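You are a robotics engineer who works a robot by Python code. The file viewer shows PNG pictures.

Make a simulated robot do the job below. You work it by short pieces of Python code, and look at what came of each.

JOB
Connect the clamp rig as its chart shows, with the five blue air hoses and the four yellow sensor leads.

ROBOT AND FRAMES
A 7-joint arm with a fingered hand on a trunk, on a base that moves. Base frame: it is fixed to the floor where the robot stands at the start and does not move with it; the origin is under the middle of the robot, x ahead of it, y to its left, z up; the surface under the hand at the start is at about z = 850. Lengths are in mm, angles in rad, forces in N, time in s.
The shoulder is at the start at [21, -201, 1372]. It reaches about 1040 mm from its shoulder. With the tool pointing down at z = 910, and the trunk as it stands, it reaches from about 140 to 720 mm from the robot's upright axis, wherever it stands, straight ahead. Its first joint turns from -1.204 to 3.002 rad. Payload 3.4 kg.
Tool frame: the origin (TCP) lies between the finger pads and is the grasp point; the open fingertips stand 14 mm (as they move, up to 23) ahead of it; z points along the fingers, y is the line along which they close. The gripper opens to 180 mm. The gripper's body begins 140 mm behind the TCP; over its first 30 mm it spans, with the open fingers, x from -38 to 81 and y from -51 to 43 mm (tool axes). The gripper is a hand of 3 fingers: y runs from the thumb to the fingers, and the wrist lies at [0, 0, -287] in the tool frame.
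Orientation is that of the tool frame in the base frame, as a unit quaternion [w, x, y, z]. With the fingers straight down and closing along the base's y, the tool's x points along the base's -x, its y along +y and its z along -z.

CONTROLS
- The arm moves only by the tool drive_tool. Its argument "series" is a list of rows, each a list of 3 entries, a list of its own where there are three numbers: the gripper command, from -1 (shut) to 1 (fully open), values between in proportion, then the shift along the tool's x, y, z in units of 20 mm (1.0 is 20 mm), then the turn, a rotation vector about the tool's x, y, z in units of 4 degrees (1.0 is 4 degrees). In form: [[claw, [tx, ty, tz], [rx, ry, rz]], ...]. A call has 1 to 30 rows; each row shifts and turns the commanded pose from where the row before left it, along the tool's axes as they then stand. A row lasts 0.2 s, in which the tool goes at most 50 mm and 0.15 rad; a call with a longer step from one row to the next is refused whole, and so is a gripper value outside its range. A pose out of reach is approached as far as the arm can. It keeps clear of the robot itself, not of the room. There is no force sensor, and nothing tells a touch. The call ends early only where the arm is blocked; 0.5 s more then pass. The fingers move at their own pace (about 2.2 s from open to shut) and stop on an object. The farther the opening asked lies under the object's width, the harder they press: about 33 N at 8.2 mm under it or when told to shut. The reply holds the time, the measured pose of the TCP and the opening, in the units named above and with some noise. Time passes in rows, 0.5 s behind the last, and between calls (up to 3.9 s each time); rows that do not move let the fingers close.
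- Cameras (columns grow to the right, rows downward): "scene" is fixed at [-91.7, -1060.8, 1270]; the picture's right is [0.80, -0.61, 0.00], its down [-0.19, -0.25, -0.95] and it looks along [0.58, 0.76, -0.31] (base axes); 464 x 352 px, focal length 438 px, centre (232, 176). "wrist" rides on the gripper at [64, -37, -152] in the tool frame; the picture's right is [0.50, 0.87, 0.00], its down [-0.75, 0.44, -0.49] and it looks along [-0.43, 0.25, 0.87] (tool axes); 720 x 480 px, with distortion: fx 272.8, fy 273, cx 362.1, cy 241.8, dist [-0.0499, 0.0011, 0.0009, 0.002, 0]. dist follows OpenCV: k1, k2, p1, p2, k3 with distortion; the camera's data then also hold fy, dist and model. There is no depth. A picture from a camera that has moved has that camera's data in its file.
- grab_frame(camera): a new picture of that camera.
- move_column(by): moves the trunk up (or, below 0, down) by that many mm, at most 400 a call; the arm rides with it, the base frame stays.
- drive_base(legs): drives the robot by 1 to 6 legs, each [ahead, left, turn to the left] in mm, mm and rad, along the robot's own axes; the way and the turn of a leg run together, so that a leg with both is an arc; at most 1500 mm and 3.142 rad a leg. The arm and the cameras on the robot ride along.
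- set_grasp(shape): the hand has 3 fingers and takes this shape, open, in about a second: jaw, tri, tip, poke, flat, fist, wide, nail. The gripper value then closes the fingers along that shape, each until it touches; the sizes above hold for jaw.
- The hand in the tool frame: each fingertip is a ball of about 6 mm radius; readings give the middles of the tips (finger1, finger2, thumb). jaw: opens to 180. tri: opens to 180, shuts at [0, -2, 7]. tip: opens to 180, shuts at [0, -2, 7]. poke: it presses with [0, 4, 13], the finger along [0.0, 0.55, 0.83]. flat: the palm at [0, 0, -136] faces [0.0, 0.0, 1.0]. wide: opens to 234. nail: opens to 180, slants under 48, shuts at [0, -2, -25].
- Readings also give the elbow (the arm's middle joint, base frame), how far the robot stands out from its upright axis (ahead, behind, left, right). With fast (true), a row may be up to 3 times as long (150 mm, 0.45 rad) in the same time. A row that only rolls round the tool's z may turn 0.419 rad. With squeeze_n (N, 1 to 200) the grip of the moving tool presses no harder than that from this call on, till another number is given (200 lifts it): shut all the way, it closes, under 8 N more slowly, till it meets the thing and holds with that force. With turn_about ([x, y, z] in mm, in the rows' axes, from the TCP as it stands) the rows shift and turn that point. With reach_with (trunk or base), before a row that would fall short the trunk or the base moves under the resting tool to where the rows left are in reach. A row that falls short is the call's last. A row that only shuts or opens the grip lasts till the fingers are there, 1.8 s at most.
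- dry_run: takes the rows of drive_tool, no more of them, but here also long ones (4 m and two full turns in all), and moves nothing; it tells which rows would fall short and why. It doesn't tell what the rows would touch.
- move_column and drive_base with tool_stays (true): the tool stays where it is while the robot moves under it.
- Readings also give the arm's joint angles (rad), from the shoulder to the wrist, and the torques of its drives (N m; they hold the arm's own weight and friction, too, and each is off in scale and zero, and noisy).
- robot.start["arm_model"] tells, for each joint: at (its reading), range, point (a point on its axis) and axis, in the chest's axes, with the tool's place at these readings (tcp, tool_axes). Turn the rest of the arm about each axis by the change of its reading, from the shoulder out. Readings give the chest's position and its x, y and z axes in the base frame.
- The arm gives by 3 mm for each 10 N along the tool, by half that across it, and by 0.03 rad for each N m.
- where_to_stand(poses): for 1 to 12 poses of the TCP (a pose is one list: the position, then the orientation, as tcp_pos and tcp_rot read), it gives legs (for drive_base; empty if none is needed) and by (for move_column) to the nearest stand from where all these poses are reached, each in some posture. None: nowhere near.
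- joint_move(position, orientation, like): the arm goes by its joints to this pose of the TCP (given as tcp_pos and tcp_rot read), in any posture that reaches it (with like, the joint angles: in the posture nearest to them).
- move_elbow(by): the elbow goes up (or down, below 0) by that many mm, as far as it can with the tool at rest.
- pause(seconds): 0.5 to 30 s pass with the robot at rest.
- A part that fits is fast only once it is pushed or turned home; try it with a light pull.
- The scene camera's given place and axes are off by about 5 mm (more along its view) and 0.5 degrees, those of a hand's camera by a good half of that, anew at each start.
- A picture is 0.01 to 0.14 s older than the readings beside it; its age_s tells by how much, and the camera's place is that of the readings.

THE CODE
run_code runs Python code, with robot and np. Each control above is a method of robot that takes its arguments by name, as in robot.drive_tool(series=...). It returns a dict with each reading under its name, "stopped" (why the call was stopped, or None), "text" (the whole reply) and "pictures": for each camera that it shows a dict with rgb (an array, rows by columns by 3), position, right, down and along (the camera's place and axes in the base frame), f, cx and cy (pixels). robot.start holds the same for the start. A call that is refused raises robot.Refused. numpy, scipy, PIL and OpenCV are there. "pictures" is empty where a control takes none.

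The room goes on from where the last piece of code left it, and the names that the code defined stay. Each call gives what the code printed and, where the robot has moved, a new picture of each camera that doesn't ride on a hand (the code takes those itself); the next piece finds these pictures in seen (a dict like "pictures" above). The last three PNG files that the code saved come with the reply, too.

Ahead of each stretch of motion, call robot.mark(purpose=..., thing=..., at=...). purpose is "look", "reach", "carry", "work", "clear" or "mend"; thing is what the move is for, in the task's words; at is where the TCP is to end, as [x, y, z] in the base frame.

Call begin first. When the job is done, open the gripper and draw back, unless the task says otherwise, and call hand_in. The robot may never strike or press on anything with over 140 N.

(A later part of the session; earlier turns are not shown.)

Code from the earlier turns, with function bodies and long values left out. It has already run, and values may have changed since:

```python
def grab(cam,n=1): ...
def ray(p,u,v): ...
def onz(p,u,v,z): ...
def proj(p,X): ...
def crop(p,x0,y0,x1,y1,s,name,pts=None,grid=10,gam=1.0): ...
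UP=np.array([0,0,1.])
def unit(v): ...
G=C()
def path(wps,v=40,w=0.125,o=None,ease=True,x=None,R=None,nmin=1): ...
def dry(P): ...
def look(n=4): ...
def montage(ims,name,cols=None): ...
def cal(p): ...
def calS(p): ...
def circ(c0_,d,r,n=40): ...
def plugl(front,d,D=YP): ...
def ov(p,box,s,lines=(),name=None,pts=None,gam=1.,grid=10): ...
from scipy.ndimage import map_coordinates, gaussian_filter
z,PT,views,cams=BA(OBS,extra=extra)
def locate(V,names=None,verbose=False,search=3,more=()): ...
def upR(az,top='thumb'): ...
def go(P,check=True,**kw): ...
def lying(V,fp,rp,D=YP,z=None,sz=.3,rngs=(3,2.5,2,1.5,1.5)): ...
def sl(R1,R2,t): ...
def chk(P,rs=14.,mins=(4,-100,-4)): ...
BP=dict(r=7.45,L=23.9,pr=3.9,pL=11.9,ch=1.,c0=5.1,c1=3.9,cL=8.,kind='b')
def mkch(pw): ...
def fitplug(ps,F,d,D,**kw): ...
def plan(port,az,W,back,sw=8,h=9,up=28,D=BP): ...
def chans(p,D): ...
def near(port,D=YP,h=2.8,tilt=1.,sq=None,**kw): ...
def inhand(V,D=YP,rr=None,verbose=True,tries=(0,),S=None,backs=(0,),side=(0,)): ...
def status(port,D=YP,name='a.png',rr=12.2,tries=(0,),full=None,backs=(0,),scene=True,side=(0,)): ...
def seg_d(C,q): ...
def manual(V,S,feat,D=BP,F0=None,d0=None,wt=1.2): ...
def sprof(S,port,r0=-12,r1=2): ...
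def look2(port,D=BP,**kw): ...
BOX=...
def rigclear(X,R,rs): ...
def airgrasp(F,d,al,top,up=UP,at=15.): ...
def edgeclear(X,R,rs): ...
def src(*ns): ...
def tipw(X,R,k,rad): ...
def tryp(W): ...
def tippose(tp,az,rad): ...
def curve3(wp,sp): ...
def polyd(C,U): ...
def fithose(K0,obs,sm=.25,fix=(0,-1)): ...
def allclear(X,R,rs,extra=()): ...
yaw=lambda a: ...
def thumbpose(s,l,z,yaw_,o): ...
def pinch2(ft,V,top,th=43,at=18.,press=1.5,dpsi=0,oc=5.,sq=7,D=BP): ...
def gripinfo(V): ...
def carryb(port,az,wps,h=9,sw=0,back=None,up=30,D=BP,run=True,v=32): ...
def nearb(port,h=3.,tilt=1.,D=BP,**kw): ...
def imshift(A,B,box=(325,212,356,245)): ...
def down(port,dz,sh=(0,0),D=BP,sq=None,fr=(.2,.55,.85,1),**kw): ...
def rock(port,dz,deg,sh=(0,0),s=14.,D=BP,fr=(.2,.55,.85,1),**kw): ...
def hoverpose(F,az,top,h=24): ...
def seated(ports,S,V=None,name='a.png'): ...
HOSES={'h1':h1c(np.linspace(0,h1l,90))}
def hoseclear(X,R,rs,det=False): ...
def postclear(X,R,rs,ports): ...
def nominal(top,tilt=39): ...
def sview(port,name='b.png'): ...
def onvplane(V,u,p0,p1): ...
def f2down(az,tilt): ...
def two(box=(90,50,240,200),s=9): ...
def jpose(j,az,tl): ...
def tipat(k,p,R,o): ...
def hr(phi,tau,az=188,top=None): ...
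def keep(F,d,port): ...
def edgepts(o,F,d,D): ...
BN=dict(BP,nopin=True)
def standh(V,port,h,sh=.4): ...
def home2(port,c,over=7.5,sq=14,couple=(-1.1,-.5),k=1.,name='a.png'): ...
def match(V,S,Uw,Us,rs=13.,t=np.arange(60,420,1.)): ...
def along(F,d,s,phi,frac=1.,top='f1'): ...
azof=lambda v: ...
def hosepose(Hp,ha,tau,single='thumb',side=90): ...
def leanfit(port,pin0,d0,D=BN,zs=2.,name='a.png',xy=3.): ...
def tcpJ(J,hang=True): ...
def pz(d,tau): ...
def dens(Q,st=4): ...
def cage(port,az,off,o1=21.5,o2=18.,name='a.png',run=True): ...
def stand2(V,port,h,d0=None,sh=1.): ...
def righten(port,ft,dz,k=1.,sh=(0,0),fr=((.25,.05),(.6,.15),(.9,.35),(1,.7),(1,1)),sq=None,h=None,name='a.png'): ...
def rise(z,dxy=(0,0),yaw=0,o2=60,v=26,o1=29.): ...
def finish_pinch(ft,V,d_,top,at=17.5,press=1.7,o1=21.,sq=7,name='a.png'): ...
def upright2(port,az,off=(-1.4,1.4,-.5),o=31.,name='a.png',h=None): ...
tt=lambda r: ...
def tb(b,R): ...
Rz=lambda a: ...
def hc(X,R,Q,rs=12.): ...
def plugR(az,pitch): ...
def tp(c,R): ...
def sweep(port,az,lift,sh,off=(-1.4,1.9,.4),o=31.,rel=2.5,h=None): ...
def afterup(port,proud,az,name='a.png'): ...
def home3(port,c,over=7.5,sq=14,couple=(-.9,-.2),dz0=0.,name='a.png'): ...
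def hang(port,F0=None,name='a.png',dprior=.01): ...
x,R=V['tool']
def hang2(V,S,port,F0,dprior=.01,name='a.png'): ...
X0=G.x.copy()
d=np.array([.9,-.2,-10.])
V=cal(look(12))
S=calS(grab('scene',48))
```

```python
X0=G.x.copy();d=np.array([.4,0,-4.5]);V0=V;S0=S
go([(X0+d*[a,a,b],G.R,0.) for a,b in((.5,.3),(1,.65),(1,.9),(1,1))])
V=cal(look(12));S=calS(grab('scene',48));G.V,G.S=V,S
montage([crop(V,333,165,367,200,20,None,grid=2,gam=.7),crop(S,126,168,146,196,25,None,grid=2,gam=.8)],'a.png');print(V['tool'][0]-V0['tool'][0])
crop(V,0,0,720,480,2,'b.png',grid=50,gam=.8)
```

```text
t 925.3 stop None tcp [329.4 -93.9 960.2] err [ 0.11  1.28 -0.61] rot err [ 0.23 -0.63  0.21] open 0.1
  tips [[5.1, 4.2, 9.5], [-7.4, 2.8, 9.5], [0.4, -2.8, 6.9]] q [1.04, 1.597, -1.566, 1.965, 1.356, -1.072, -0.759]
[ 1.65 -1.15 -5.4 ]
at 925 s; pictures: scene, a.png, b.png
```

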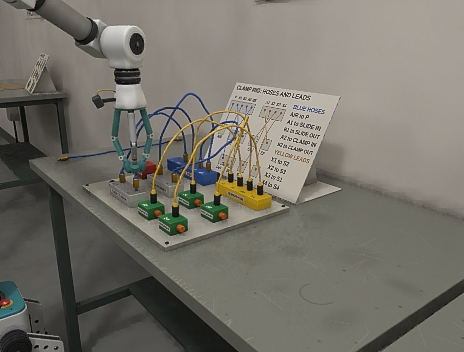

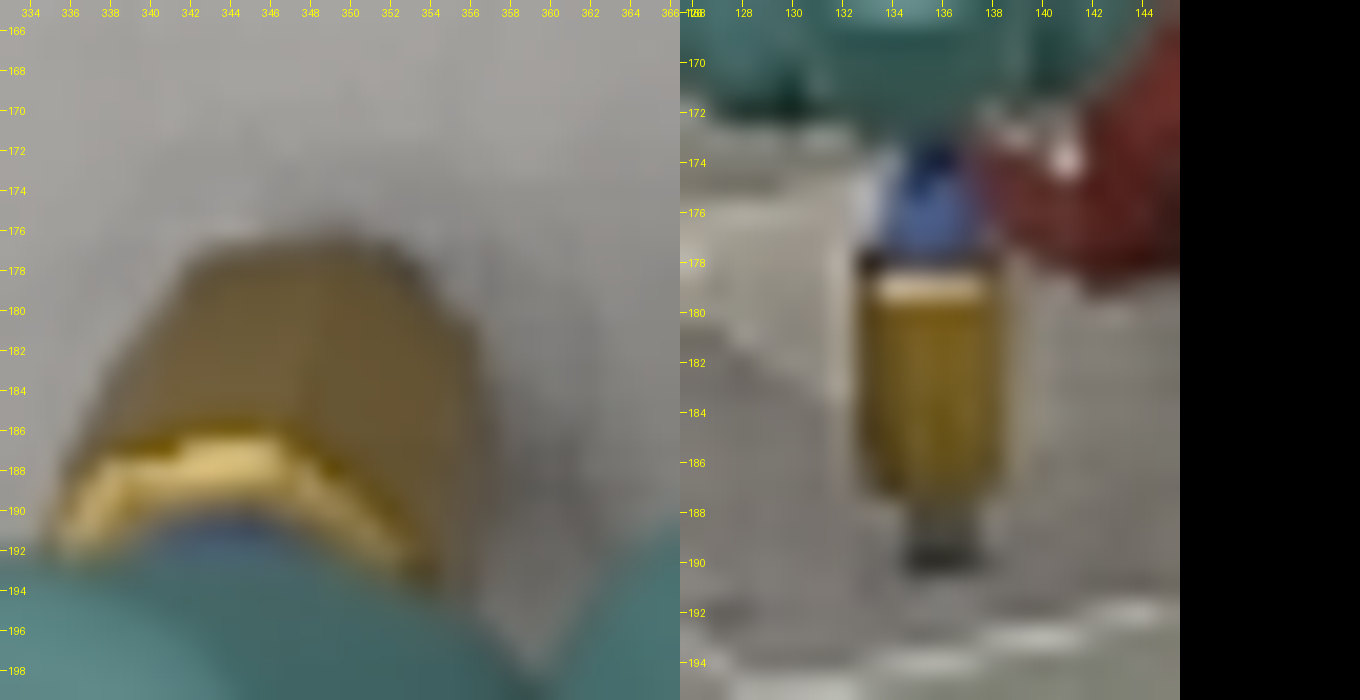

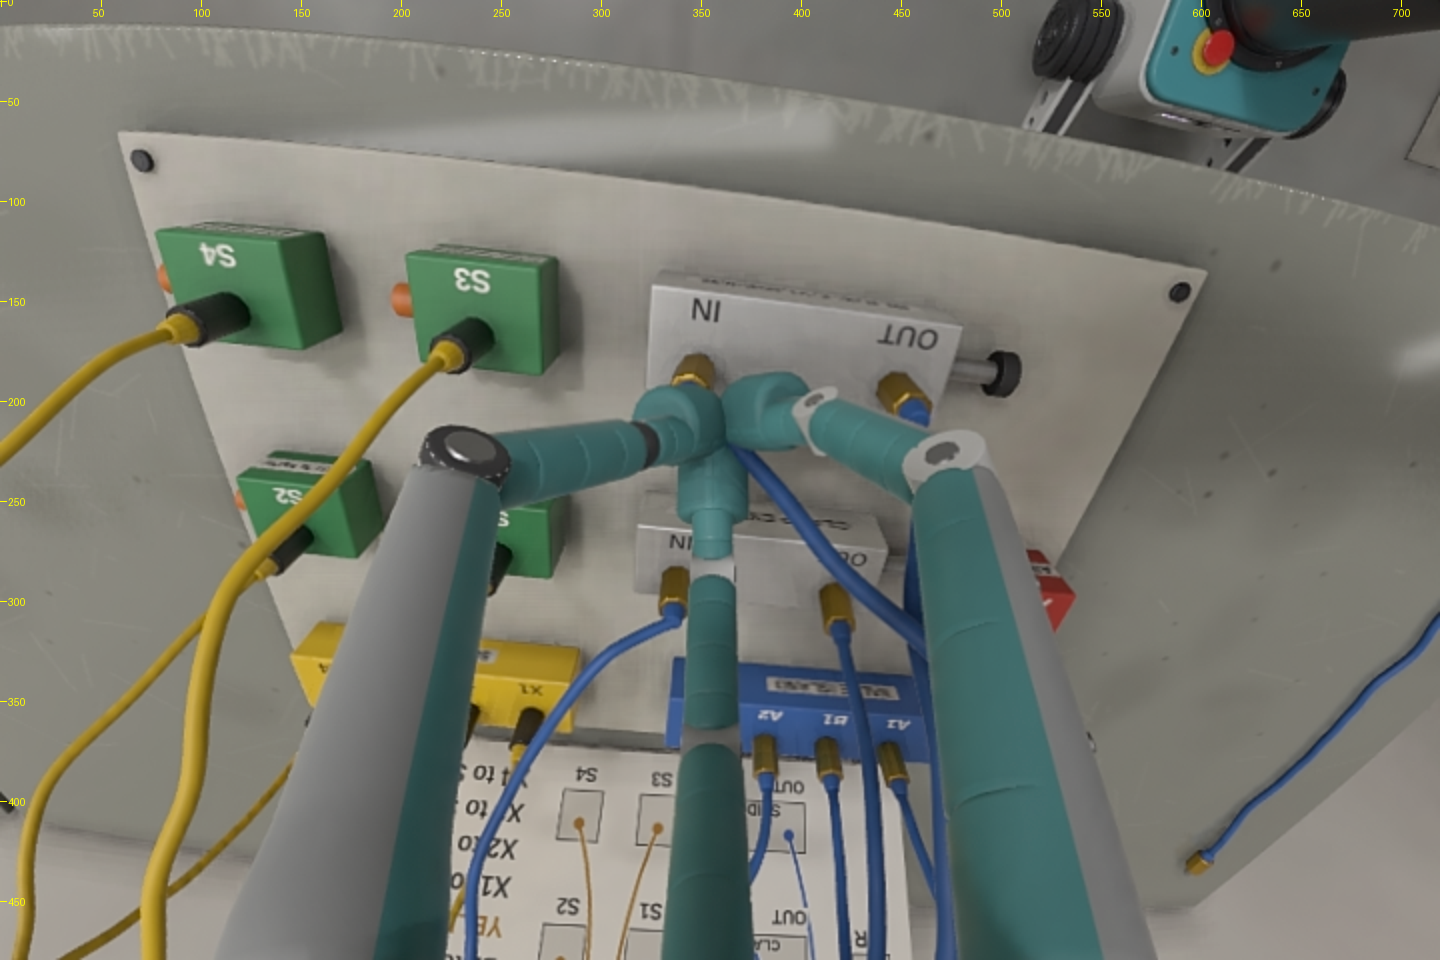

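```python
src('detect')
V=cal(look(12));V=locate(V);x,R=V['tool']
best=None
for dd in([0,0,-1],[0,.08,-1],[.05,.08,-1]):
    dd=unit(dd);F0=PT['SI']-dd*11-UP*3
    ft=fitplug([V,S],F0,dd,BN,prior=lambda F,d:np.r_[d[:2]/.2,(F[2]-PT['SI'][2]-8)/2],rngs=(2.5,2,1.5,1.5,1.25))
    print((ft['F']-PT['SI']).round(2),ft['d'].round(3),ft['n'],round(ft['rms'],2),'pin',(ft['F']+ft['d']*12.2-PT['SI']).round(1))
u=proj(S,ft['F'])[0].round();w=proj(V,ft['F'])[0].round();L=plugl(ft['F'],ft['d'],BP)+[circ(PT['SI'],UP,4.3)]
montage([ov(V,(w[0]-18,w[1]-18,w[0]+18,w[1]+18),19,L,gam=.7,grid=5),ov(S,(u[0]-10,u[1]-19,u[0]+10,u[1]+9),25,L,gam=.8,grid=2)],'a.png');print(x+R@[0,0,7]-PT['SI'])
```

```text
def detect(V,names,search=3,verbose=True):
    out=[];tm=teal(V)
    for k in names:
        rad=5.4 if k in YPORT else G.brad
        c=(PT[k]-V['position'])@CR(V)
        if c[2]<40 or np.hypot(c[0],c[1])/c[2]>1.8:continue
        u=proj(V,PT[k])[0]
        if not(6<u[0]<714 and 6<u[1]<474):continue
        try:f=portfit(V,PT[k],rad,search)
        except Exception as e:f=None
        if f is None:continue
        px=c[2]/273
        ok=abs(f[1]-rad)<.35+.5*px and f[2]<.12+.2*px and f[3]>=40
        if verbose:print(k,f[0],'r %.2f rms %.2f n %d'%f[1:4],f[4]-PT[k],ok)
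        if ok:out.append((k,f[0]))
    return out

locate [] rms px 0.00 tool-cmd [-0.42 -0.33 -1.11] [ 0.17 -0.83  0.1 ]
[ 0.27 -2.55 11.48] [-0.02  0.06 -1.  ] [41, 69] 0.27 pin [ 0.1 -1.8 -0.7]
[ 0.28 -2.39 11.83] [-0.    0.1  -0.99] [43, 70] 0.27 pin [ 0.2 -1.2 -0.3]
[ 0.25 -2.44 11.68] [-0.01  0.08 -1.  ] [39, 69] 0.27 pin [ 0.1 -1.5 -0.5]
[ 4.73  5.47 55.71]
at 925 s; pictures: a.png
```

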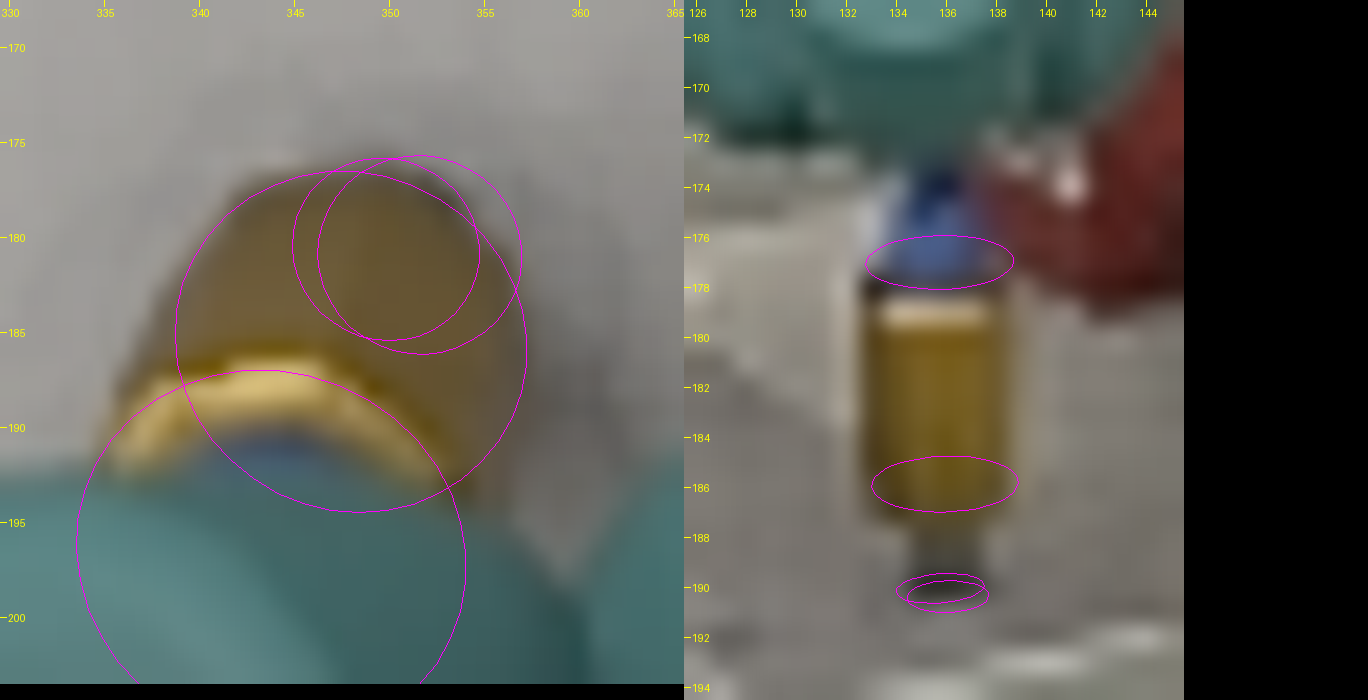

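```python
S=calS(grab('scene',96));G.S=S
im=S['rgb'].astype(float)
def prof(port,dx=0,h0=-6,h1=46):
    out=[]
    u0=proj(S,PT[port])[0]
    for r in range(int(u0[1]-19),int(u0[1]+3)):
        zs=np.linspace(-15,60,151);U=proj(S,PT[port]+UP*zs[:,None]);j=np.abs(U[:,1]-r).argmin();c=U[j,0]+dx
        px=map_coordinates(im[:,:,0],[[r]*3,[c-.7,c,c+.7]],order=1).mean(),map_coordinates(im[:,:,1],[[r]*3,[c-.7,c,c+.7]],order=1).mean(),map_coordinates(im[:,:,2],[[r]*3,[c-.7,c,c+.7]],order=1).mean()
        out.append((r,zs[j],*np.round(px)))
    return np.array(out)
from scipy.ndimage import map_coordinates
a=prof('SI',.5);b=prof('SO',.3)
for i in range(len(a)):print(a[i].round(1).tolist(),'   ',b[i].round(1).tolist())
ims=[]
for k in('SI','SO'):
    u=proj(S,PT[k])[0].round();ims.append(ov(S,(u[0]-8,u[1]-19,u[0]+8,u[1]+4),32,[circ(PT[k]+UP*h,UP,7.3) for h in((0,23.7) if k=='SO' else (8.5,32.2))]+[circ(PT[k],UP,4.3)],gam=.8,grid=2))
montage(ims,'a.png')
```

```text
[171.0, 49.5, 35.0, 63.0, 58.0]     [162.0, 54.0, 113.0, 112.0, 104.0]
[172.0, 47.0, 37.0, 59.0, 57.0]     [163.0, 51.5, 112.0, 111.0, 103.0]
[173.0, 44.5, 38.0, 52.0, 56.0]     [164.0, 48.5, 109.0, 109.0, 103.0]
[174.0, 42.0, 38.0, 48.0, 65.0]     [165.0, 46.0, 109.0, 111.0, 106.0]
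[175.0, 39.5, 45.0, 57.0, 88.0]     [166.0, 43.5, 109.0, 113.0, 109.0]
[176.0, 37.0, 58.0, 74.0, 114.0]     [167.0, 40.5, 99.0, 106.0, 108.0]
[177.0, 34.0, 54.0, 66.0, 101.0]     [168.0, 38.0, 84.0, 93.0, 103.0]
[178.0, 31.5, 59.0, 55.0, 62.0]     [169.0, 35.0, 58.0, 70.0, 91.0]
[179.0, 29.0, 163.0, 142.0, 109.0]     [170.0, 32.5, 43.0, 57.0, 87.0]
[180.0, 26.5, 99.0, 72.0, 19.0]     [171.0, 29.5, 43.0, 59.0, 93.0]
[181.0, 24.0, 98.0, 73.0, 18.0]     [172.0, 27.0, 37.0, 49.0, 79.0]
[182.0, 21.0, 98.0, 74.0, 22.0]     [173.0, 24.0, 52.0, 51.0, 60.0]
[183.0, 18.5, 95.0, 72.0, 21.0]     [174.0, 21.5, 137.0, 120.0, 96.0]
[184.0, 16.0, 89.0, 67.0, 18.0]     [175.0, 18.5, 83.0, 60.0, 18.0]
[185.0, 13.5, 85.0, 65.0, 18.0]     [176.0, 16.0, 83.0, 61.0, 16.0]
[186.0, 10.5, 79.0, 61.0, 19.0]     [177.0, 13.0, 80.0, 59.0, 16.0]
[187.0, 8.0, 69.0, 56.0, 26.0]     [178.0, 10.5, 78.0, 59.0, 17.0]
[188.0, 5.5, 61.0, 55.0, 39.0]     [179.0, 7.5, 74.0, 55.0, 15.0]
[189.0, 2.5, 53.0, 51.0, 45.0]     [180.0, 5.0, 71.0, 53.0, 16.0]
[190.0, 0.0, 39.0, 38.0, 33.0]     [181.0, 2.0, 68.0, 52.0, 21.0]
[191.0, -2.5, 95.0, 93.0, 89.0]     [182.0, -0.5, 50.0, 39.0, 19.0]
[192.0, -5.0, 105.0, 102.0, 98.0]     [183.0, -3.5, 100.0, 93.0, 84.0]
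at 925 s; pictures: a.png
```

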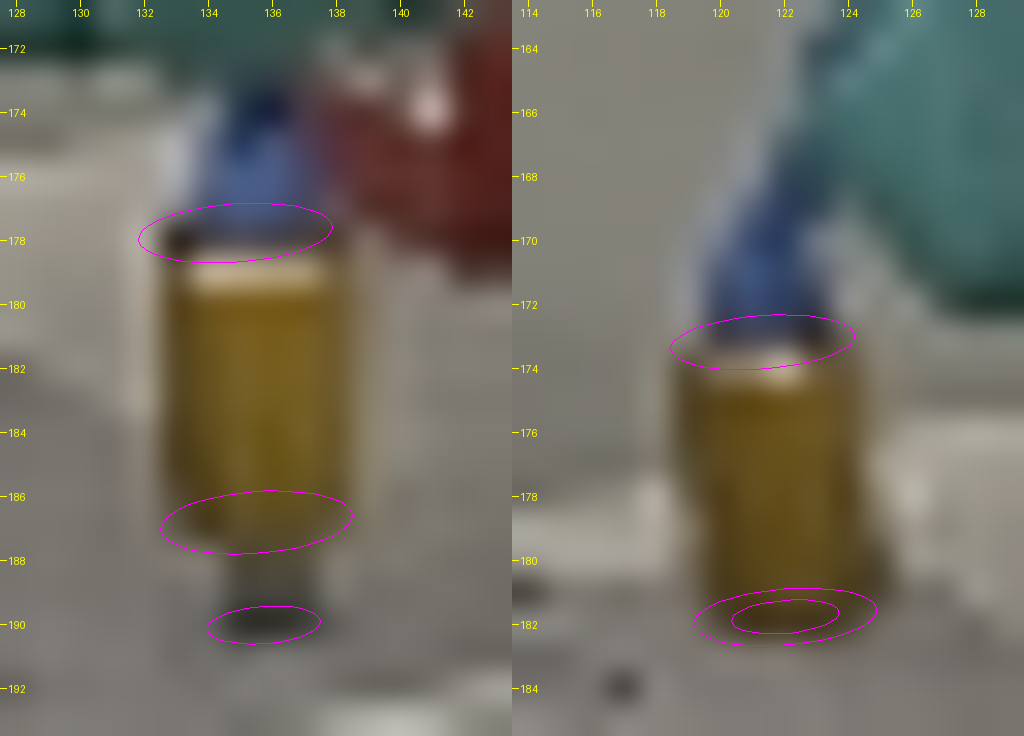

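```python
X0=G.x.copy();G.top='f1';G.proud=8.5
d=np.array([-3.8,-8.5,-16.])
go([(X0+d*[a,a,b],G.R,27.) for a,b in((.1,0),(.55,.3),(.9,.72),(1,1))],squeeze_n=4)
V=locate(cal(look(8)));S=calS(grab('scene',32));G.V,G.S=V,S
montage([crop(V,310,150,410,270,6,None,grid=10,gam=.7),crop(S,120,160,152,196,20,None,grid=2,gam=.8)],'a.png')
```

```text
t 927.4 stop None tcp [ 326.1 -103.2  942.1] err [ 0.61  0.48 -2.71] rot err [ 0.34 -0.65  0.21] open 27.3
  tips [[16.4, 9.6, 6.8], [-17.1, 9.9, 7.2], [0.1, -20.2, 7.5]] q [1.014, 1.588, -1.583, 1.932, 1.351, -1.028, -0.778]
locate ['SI', 'P'] rms px 0.03 tool-cmd [-1.36  1.28 -1.56] [ 0.26 -0.85  0.22]
at 927 s; pictures: scene, a.png
```

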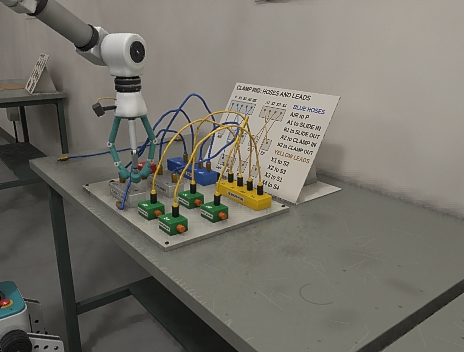

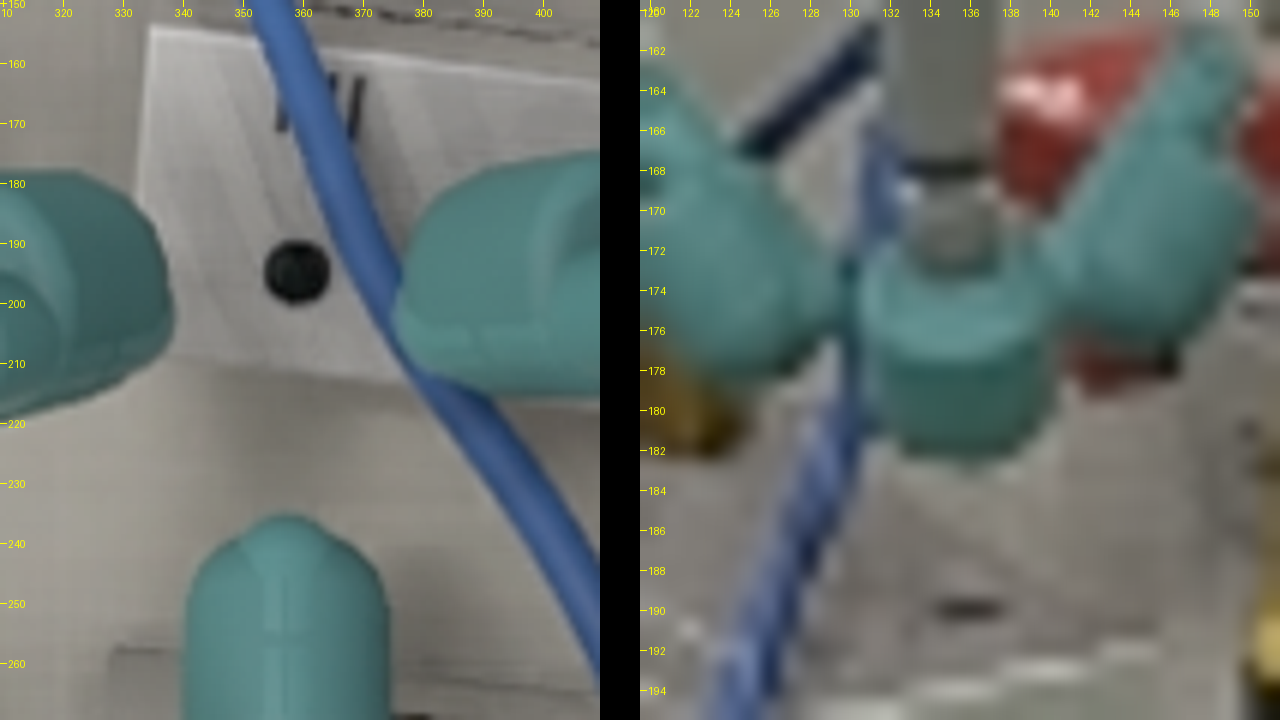

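```python
crop(V,0,0,720,480,2,'a.png',grid=50,gam=.8);crop(S,85,85,215,225,9,'b.png',grid=10,gam=.8)
```

```text
at 927 s; pictures: a.png, b.png
```

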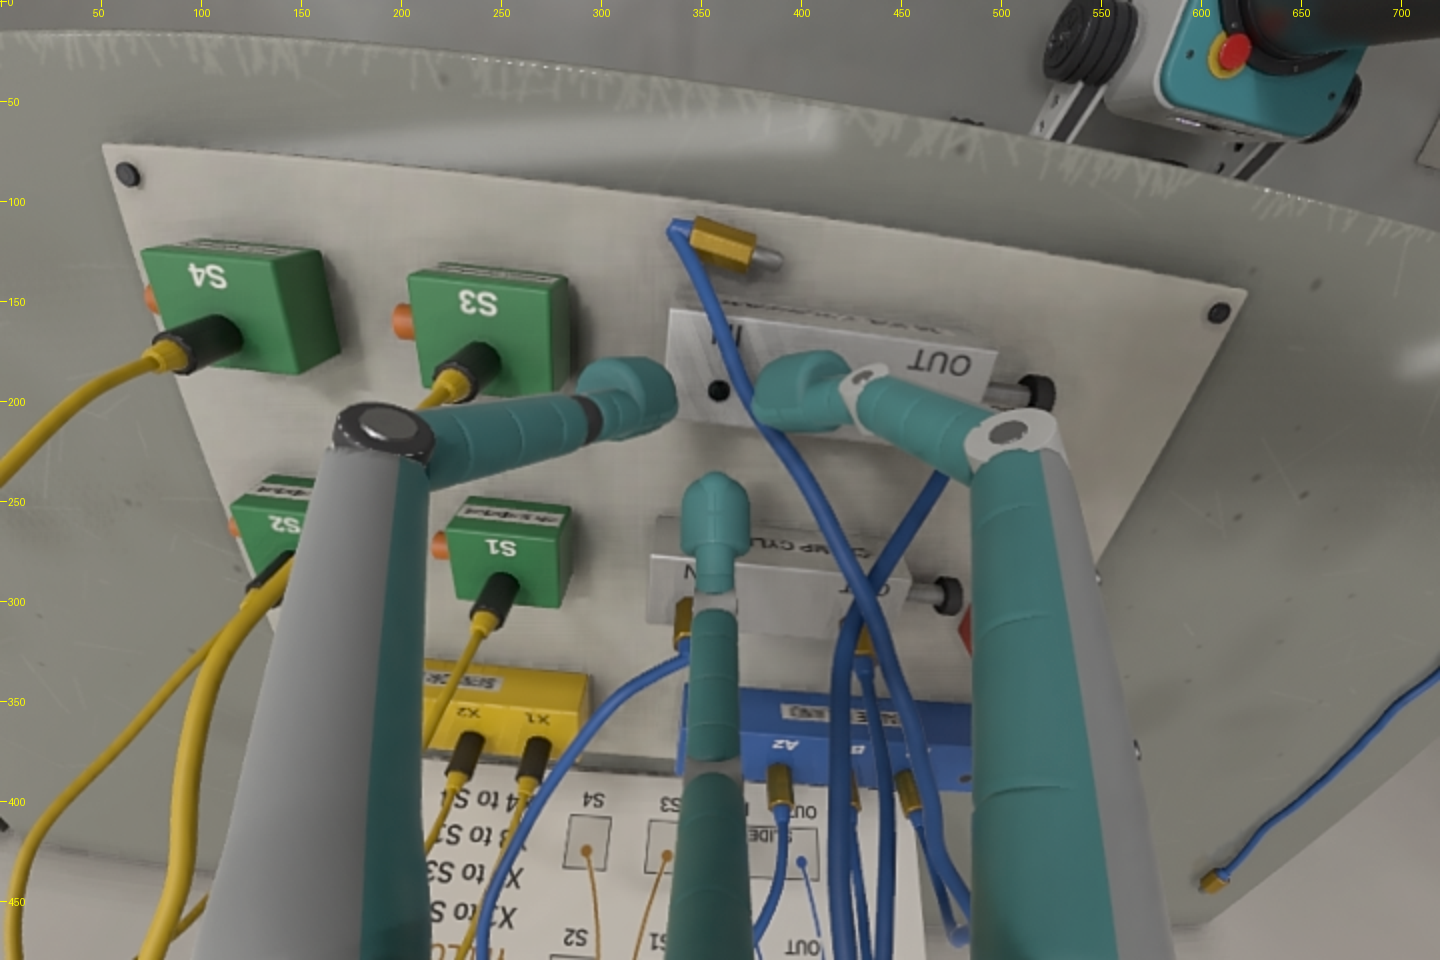

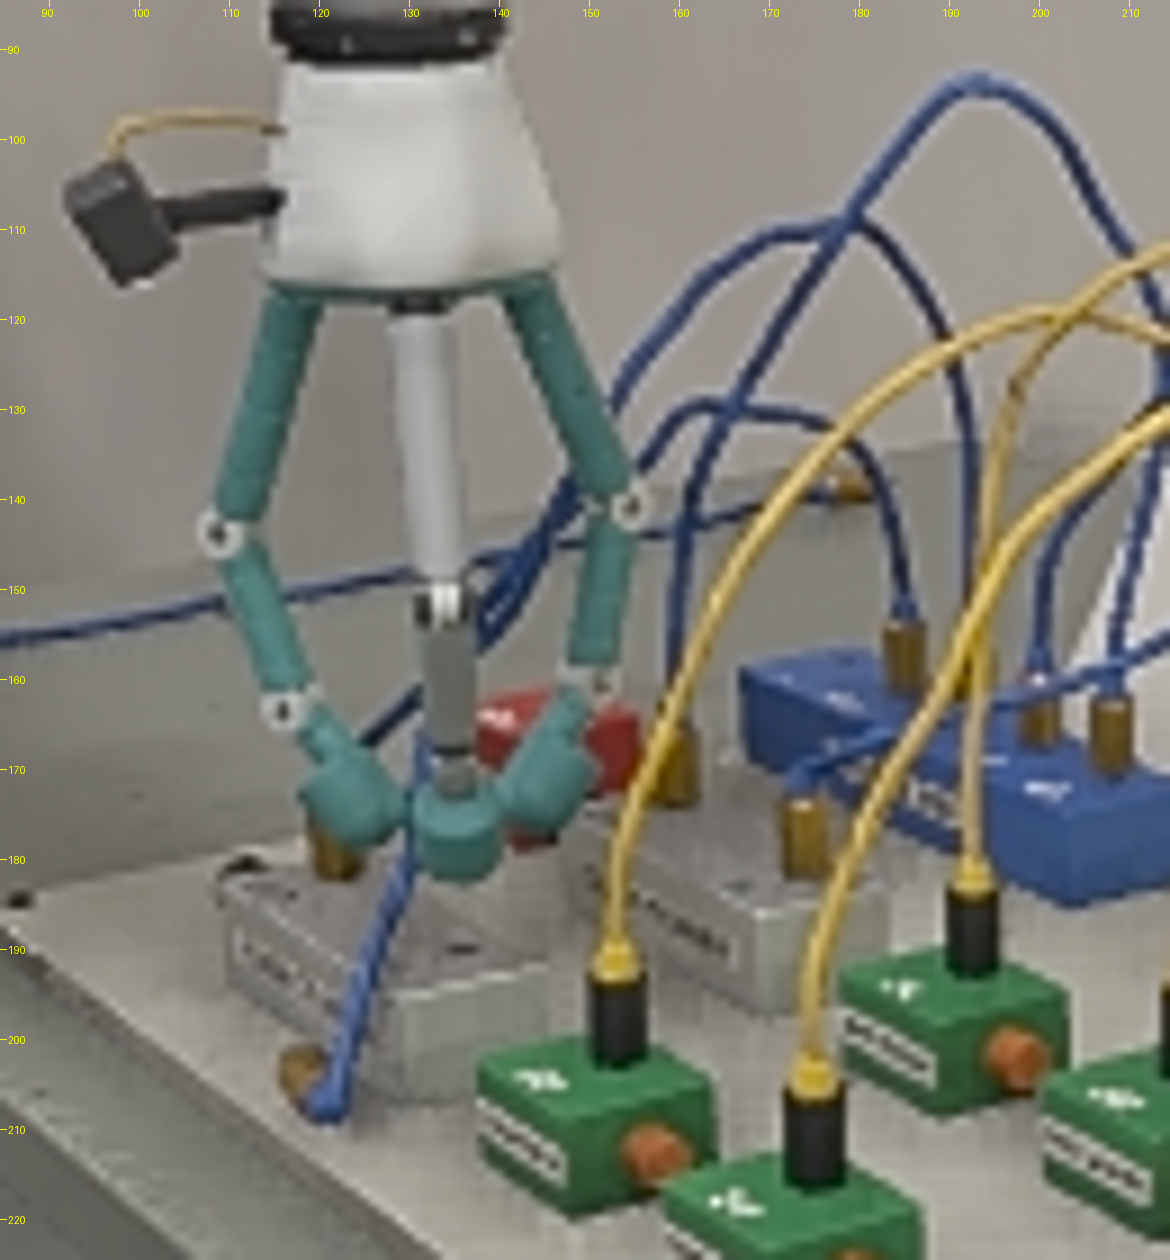

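```python
V=locate(cal(look(12)));G.V=V
f=lying(V,(374,126),(347,117),BP,870.1,sz=.5);G.f4=f
bo=f['F']-f['d']*31.7;print('boot',bo,proj(V,bo),proj(S,bo))
Us=np.array([(120.5,207),(122.3,200),(124.5,193),(127.5,186),(130,179),(131,170),(133,162)],float)
t=np.arange(60,320,.5)
for u in [(341,122),(346,133),(352,147),(359,164),(367,184),(375,200),(387,217),(402,240)]:
    d=ray(V,*u);Q=np.array(V['position'])+t[:,None]*d;e=np.abs(polyd(Us,proj(S,Q)));j=e.argmin();print(u,Q[j].round(1),e[j].round(1),'s %.0f'%np.linalg.norm(Q[j]-bo))
print(BOX)
for u,z in [((334.5,154),897),((332,208),897),((497,174),897),((51,72),863),((622,145),863),((208,139),897),((283,146),897)]:print(u,onz(V,*u,z).round(1))
ov(V,(300,80,440,240),6,plugl(f['F'],f['d'],BP),gam=.8,grid=10).save('a.png')
```

```text
locate ['SI', 'P'] rms px 0.03 tool-cmd [-1.36  1.27 -1.55] [ 0.26 -0.85  0.22]
Traceback (most recent call last):
  File "code151", line 8, in fitplug
    return _fitplug0(ps,F,d,D,**kw)
  File "code26", line 61, in fitplug
    Ms=[(p,)+measure(p,*un(z),rng)+(len(edgepts(np.array(p['position']),*un(z))),) for p in ps]
             ~~~~~~~^^^^^^^^^^^^^^
  File "code26", line 41, in measure
    Q=P+w*t-F;s=Q@d;vis&=~(np.linalg.norm(Q-np.outer(s,d),axis=1)<prof(D,s)-.25)
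                                                                  ~~~~^^^^^
  File "code567", line 5, in prof
    u0=proj(S,PT[port])[0]
              ~~^^^^^^
TypeError: unhashable type: 'dict'
at 927 s; pictures: none, as the robot has not moved
```

```python
import linecache,re
hits=[]
for k,v in linecache.cache.items():
    if str(k).startswith('code') or str(k).startswith('<'):
        try:L=v[2]
        except Exception:continue
        for i,l in enumerate(L):
            if re.match(r'\s*(def prof\(|prof\s*=)',l):hits.append((k,i));print(k,''.join(L[i:i+4]))
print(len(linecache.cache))
```

```text
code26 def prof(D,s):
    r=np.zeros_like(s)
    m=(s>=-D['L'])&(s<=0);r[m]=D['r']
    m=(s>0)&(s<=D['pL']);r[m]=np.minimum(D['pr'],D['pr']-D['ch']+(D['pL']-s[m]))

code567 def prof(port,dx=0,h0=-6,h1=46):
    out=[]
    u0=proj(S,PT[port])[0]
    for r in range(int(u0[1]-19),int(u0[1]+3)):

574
at 927 s; pictures: none, as the robot has not moved
```

```python
import ast
txt=''.join(linecache.cache['code26'][2])
node=[n for n in ast.parse(txt).body if isinstance(n,ast.FunctionDef) and n.name=='prof'][0]
exec(ast.get_source_segment(txt,node),globals());print(ast.get_source_segment(txt,node))
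f=lying(V,(374,126),(347,117),BP,870.1,sz=.5);G.f4=f
bo=f['F']-f['d']*31.7;print('boot',bo,proj(V,bo),proj(S,bo))
Us=np.array([(120.5,207),(122.3,200),(124.5,193),(127.5,186),(130,179),(131,170),(133,162)],float)
t=np.arange(60,320,.5)
for u in [(341,122),(346,133),(352,147),(359,164),(367,184),(375,200),(387,217),(402,240)]:
    d=ray(V,*u);Q=np.array(V['position'])+t[:,None]*d;e=np.abs(polyd(Us,proj(S,Q)));j=e.argmin();print(u,Q[j].round(1),e[j].round(1),'s %.0f'%np.linalg.norm(Q[j]-bo))
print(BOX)
for u,z in [((334.5,154),897),((332,208),897),((497,174),897),((51,72),863),((622,145),863),((208,139),897),((283,146),897)]:print(u,onz(V,*u,z).round(1))
ov(V,(300,80,440,240),6,plugl(f['F'],f['d'],BP),gam=.8,grid=10).save('a.png')
```

```text
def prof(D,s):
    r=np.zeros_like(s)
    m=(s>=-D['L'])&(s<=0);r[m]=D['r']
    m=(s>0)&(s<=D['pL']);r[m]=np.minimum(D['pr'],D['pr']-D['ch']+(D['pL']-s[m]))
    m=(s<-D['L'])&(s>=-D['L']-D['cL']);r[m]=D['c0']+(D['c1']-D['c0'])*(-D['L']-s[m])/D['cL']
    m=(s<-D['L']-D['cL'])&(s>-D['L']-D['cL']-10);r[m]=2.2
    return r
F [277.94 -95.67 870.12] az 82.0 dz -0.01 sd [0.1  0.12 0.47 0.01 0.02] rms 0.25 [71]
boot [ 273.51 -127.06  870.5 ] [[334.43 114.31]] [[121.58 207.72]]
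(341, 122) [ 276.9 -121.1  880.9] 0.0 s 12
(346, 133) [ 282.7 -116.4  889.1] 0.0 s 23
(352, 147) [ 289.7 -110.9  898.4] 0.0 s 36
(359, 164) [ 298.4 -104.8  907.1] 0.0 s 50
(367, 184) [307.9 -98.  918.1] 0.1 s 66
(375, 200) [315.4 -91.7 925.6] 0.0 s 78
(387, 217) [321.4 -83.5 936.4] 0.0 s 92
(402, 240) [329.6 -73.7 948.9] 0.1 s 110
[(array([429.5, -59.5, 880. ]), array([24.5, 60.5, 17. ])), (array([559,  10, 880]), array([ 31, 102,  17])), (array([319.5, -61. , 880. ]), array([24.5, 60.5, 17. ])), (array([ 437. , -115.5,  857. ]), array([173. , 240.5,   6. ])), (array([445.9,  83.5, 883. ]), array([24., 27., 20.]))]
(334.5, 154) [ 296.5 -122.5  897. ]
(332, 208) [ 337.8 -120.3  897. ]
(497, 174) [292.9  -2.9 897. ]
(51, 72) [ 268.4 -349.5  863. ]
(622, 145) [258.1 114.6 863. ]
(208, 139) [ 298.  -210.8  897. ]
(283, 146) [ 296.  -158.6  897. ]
at 927 s; pictures: a.png
```

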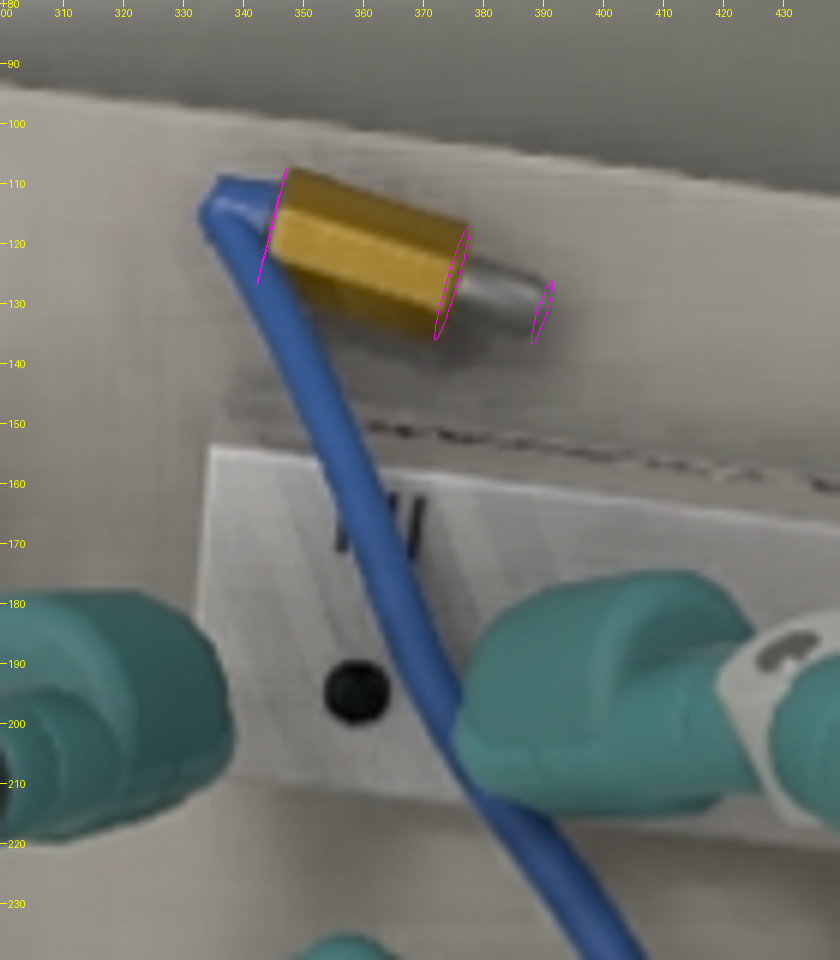

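```python
print('h4');match(V,S,[(415,262),(432,295),(445,335),(458,375),(470,420),(482,445)],[(131,170),(137,158),(143,150),(150,142),(156,135),(162,130),(170,130),(178,133),(183,142),(185,152)],19.5)
print('h3');match(V,S,[(470,240),(455,265),(436,295),(422,325),(419,370),(419,420),(421,470)],[(122,171),(125,166),(131,161),(137,153),(145,143),(152,129),(160,117),(170,111),(180,110),(188,120),(192,140)],19.5)
print(G.x,G.R.round(2))
```

```text
h4
(415, 262) [([342.0, -63.0, 953.0], 27.6)]
(432, 295) [([357.0, -51.0, 964.0], 36.8)]
(445, 335) [([378.0, -39.0, 976.0], 47.1)]
(458, 375) [([401.0, -26.0, 988.0], 63.4)]
(470, 420) [([428.0, -12.0, 1002.0], 83.9), ([563.0, 63.0, 933.0], 242.4)]
(482, 445) [([449.0, 3.0, 1008.0], 107.3), ([554.0, 63.0, 963.0], 228.1)]
h3
(470, 240) [([330.0, -25.0, 936.0], 49.4)]
(455, 265) [([341.0, -37.0, 952.0], 44.5)]
(436, 295) [([351.0, -51.0, 971.0], 38.3)]
(422, 325) [([361.0, -60.0, 986.0], 27.2)]
(419, 370) [([377.0, -61.0, 1004.0], 23.2)]
(419, 420) [([390.0, -61.0, 1023.0], 23.7)]
(421, 470) [([402.0, -60.0, 1040.0], 33.8), ([542.0, -13.0, 991.0], 170.8)]
[ 325.49 -103.68  944.81] [[-0.93  0.37  0.  ]
 [ 0.37  0.93  0.  ]
 [ 0.    0.   -1.  ]]
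at 927 s; pictures: none, as the robot has not moved
```

```python
HOSES['h3']=dens([(322,-21,929),(330,-27,938),(341,-37,952),(351,-51,971),(361,-60,986),(377,-61,1004),(390,-61,1023),(402,-60,1040),(440,-48,1070),(490,-25,1070),(535,-8,1030),(553,3,985),(558,9,931)])
off=np.array([-1.4,1.2,-1.6]);R1=upR(112,'f1');cg=np.array([299.,-104.5,908.])
P=path([(tp([311,-99,923],sl(G.R,R1,.5)),sl(G.R,R1,.5)),(tp(cg,R1),R1)],v=11,w=.08,o=27.)+[(tp(cg,R1),R1,27.),(tp(cg,R1),R1,0.)]
Q4=dens([(273.5,-127,870.5),(282.7,-116.4,889),(298.4,-104.8,907),(315.4,-91.7,925.6),(329.6,-73.7,949),(357,-51,966),(401,-26,988)],2)
for x,R,o in P[:-1]:print(x.round(),hc(x+off,R,Q4,19.5),hoseclear(x+off,R,19.5)['h3'],hoseclear(x+off,R,19.5)['y3'],rigclear(x+off,R,19.5))
print(dry(P)[:60])
```

```text
[ 322. -102.  942.] [1, 15, 17, 110, 156] [44, 23, 77, 62, 144] [99, 85, 52, 92, 149] [ 66.2 169.6  29.6  63.6 165.6]
[ 315. -100.  935.] [6, 9, 11, 105, 152] [45, 26, 81, 62, 144] [103, 85, 57, 92, 153] [ 66.4 173.4  22.8  56.8 167. ]
[ 309. -101.  928.] [9, 7, 7, 101, 149] [45, 30, 87, 64, 144] [105, 83, 61, 91, 155] [ 66.2 177.4  15.8  49.8 170.5]
[ 303. -103.  920.] [10, 6, 5, 96, 147] [47, 38, 94, 67, 143] [105, 77, 65, 88, 156] [ 66.2 181.6   8.4  42.4 176.5]
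[ 300. -106.  917.] [10, 7, 5, 94, 145] [48, 42, 98, 69, 143] [104, 73, 66, 86, 156] [ 66.6 183.7   4.6  38.6 179.8]
[ 300. -106.  917.] [10, 7, 5, 94, 145] [48, 42, 98, 69, 143] [104, 73, 66, 86, 156] [ 66.6 183.7   4.6  38.6 179.8]
every row is in reach
fingertips at the last pose, as now be
at 927 s; pictures: scene
```

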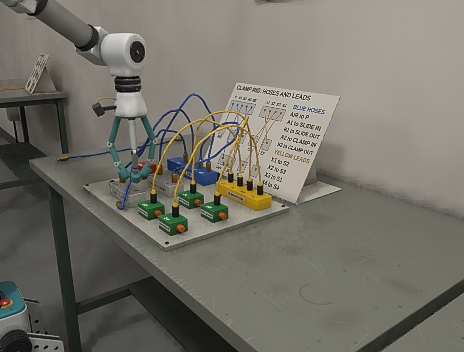

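```python
robot.mark(purpose='mend',thing='take up the toppled end of the fourth blue air hose',at=P[-1][0].tolist())
go(P,squeeze_n=9)
V,S=two(box=(95,140,175,225),s=12)
```

```text
t 930.3 stop None tcp [ 300.8 -104.6  914.3] err [ 0.4  1.1 -2.3] rot err [ 0.21 -0.44  0.19] open 0.0
  tips [[7.6, 4.3, 9.0], [-7.9, 3.5, 8.7], [0.4, -10.1, 9.2]] q [0.955, 1.599, -1.621, 1.939, 1.307, -0.941, -0.475]
at 930 s; pictures: scene, a.png, b.png
```

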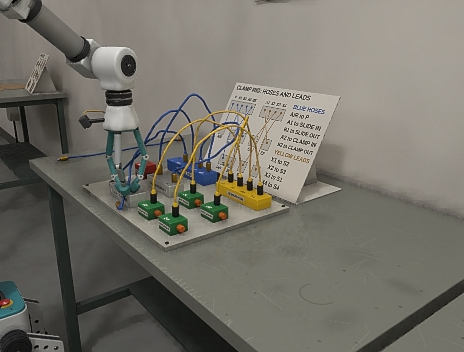

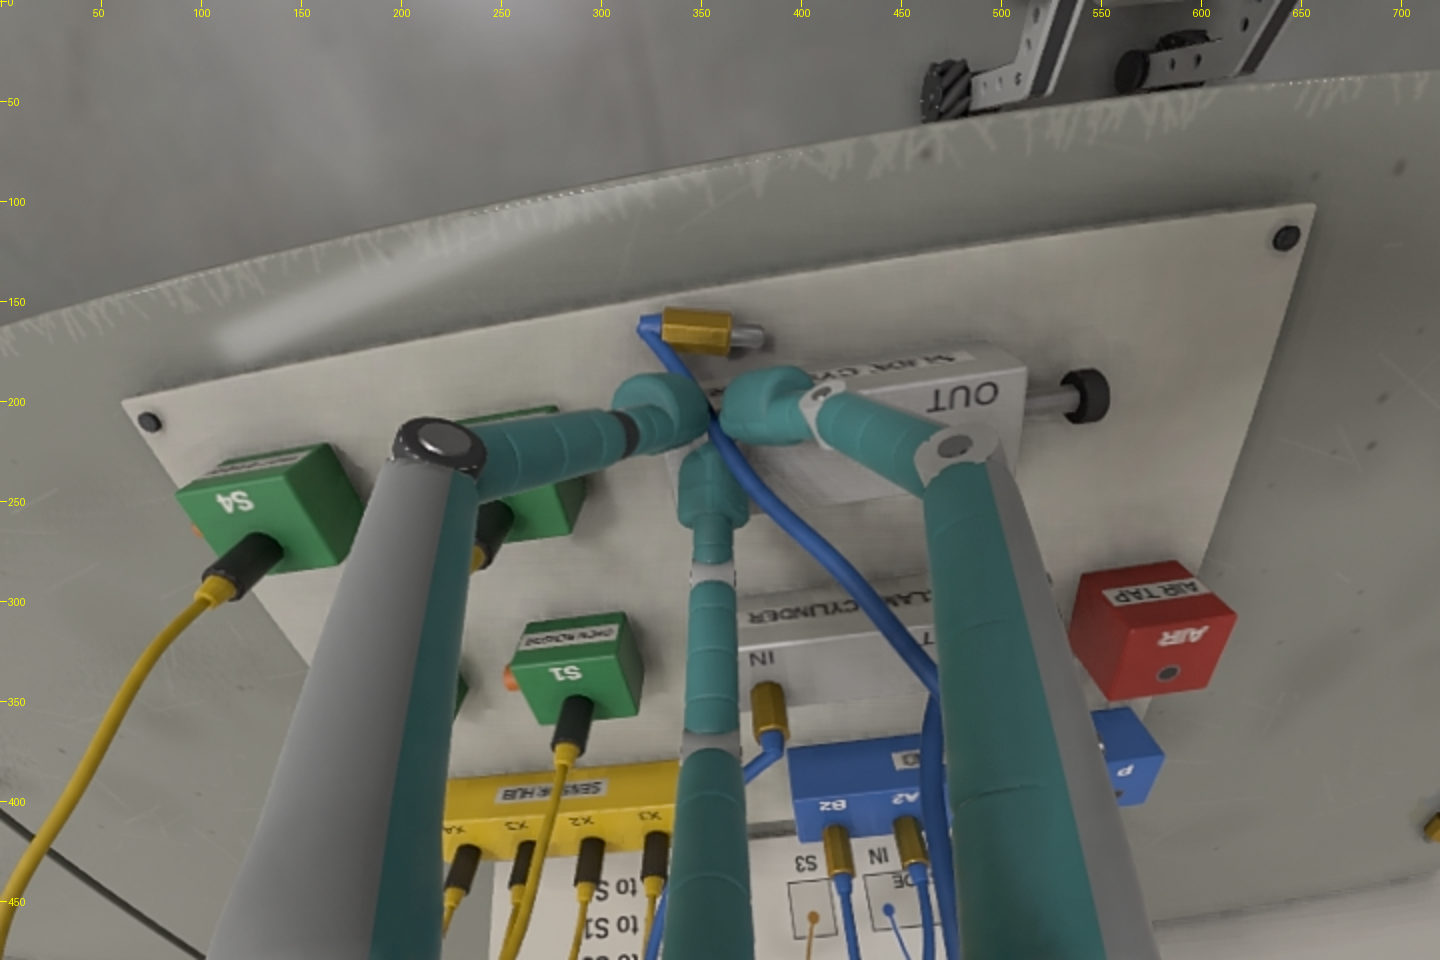

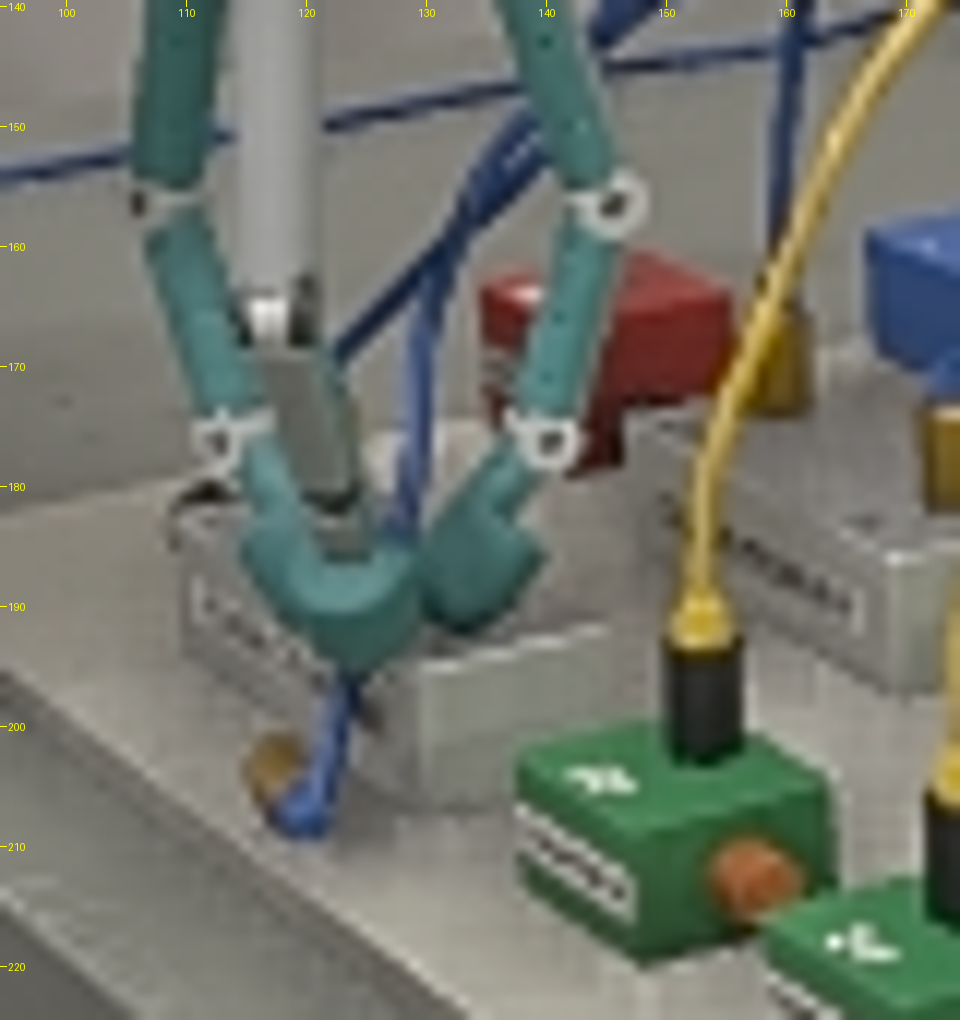

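```python
R1=G.R.copy()
robot.mark(purpose='mend',thing='lay the loose plug of the fourth blue air hose nose-outward',at=tp([256,-76,898],R1).tolist())
P=path([(tp([293,-106,938],R1),R1),(tp([278,-112,958],R1),R1),(tp([258,-119,956],R1),R1)],v=11,o=0.)
assert chk(P,8);go(P)
for i in range(10):look(1)
V,S=two(box=(80,130,170,235),s=11)
```

```text
rows 9 min clearance chart/rig/table [311.78  11.4   57.9 ] [0 0 0]
every row is in reach
t 932.7 stop None tcp [ 258.8 -119.3  961.9] err [-0.6  0.9 -2.7] rot err [ 0.32 -0.47  0.19] open 0.0
  tips [[7.5, 4.1, 8.2], [-6.7, 2.7, 7.4], [0.2, -7.8, 7.7]] q [0.956, 1.759, -1.581, 2.058, 1.354, -0.97, -0.538]
at 934 s; pictures: scene, a.png, b.png
```

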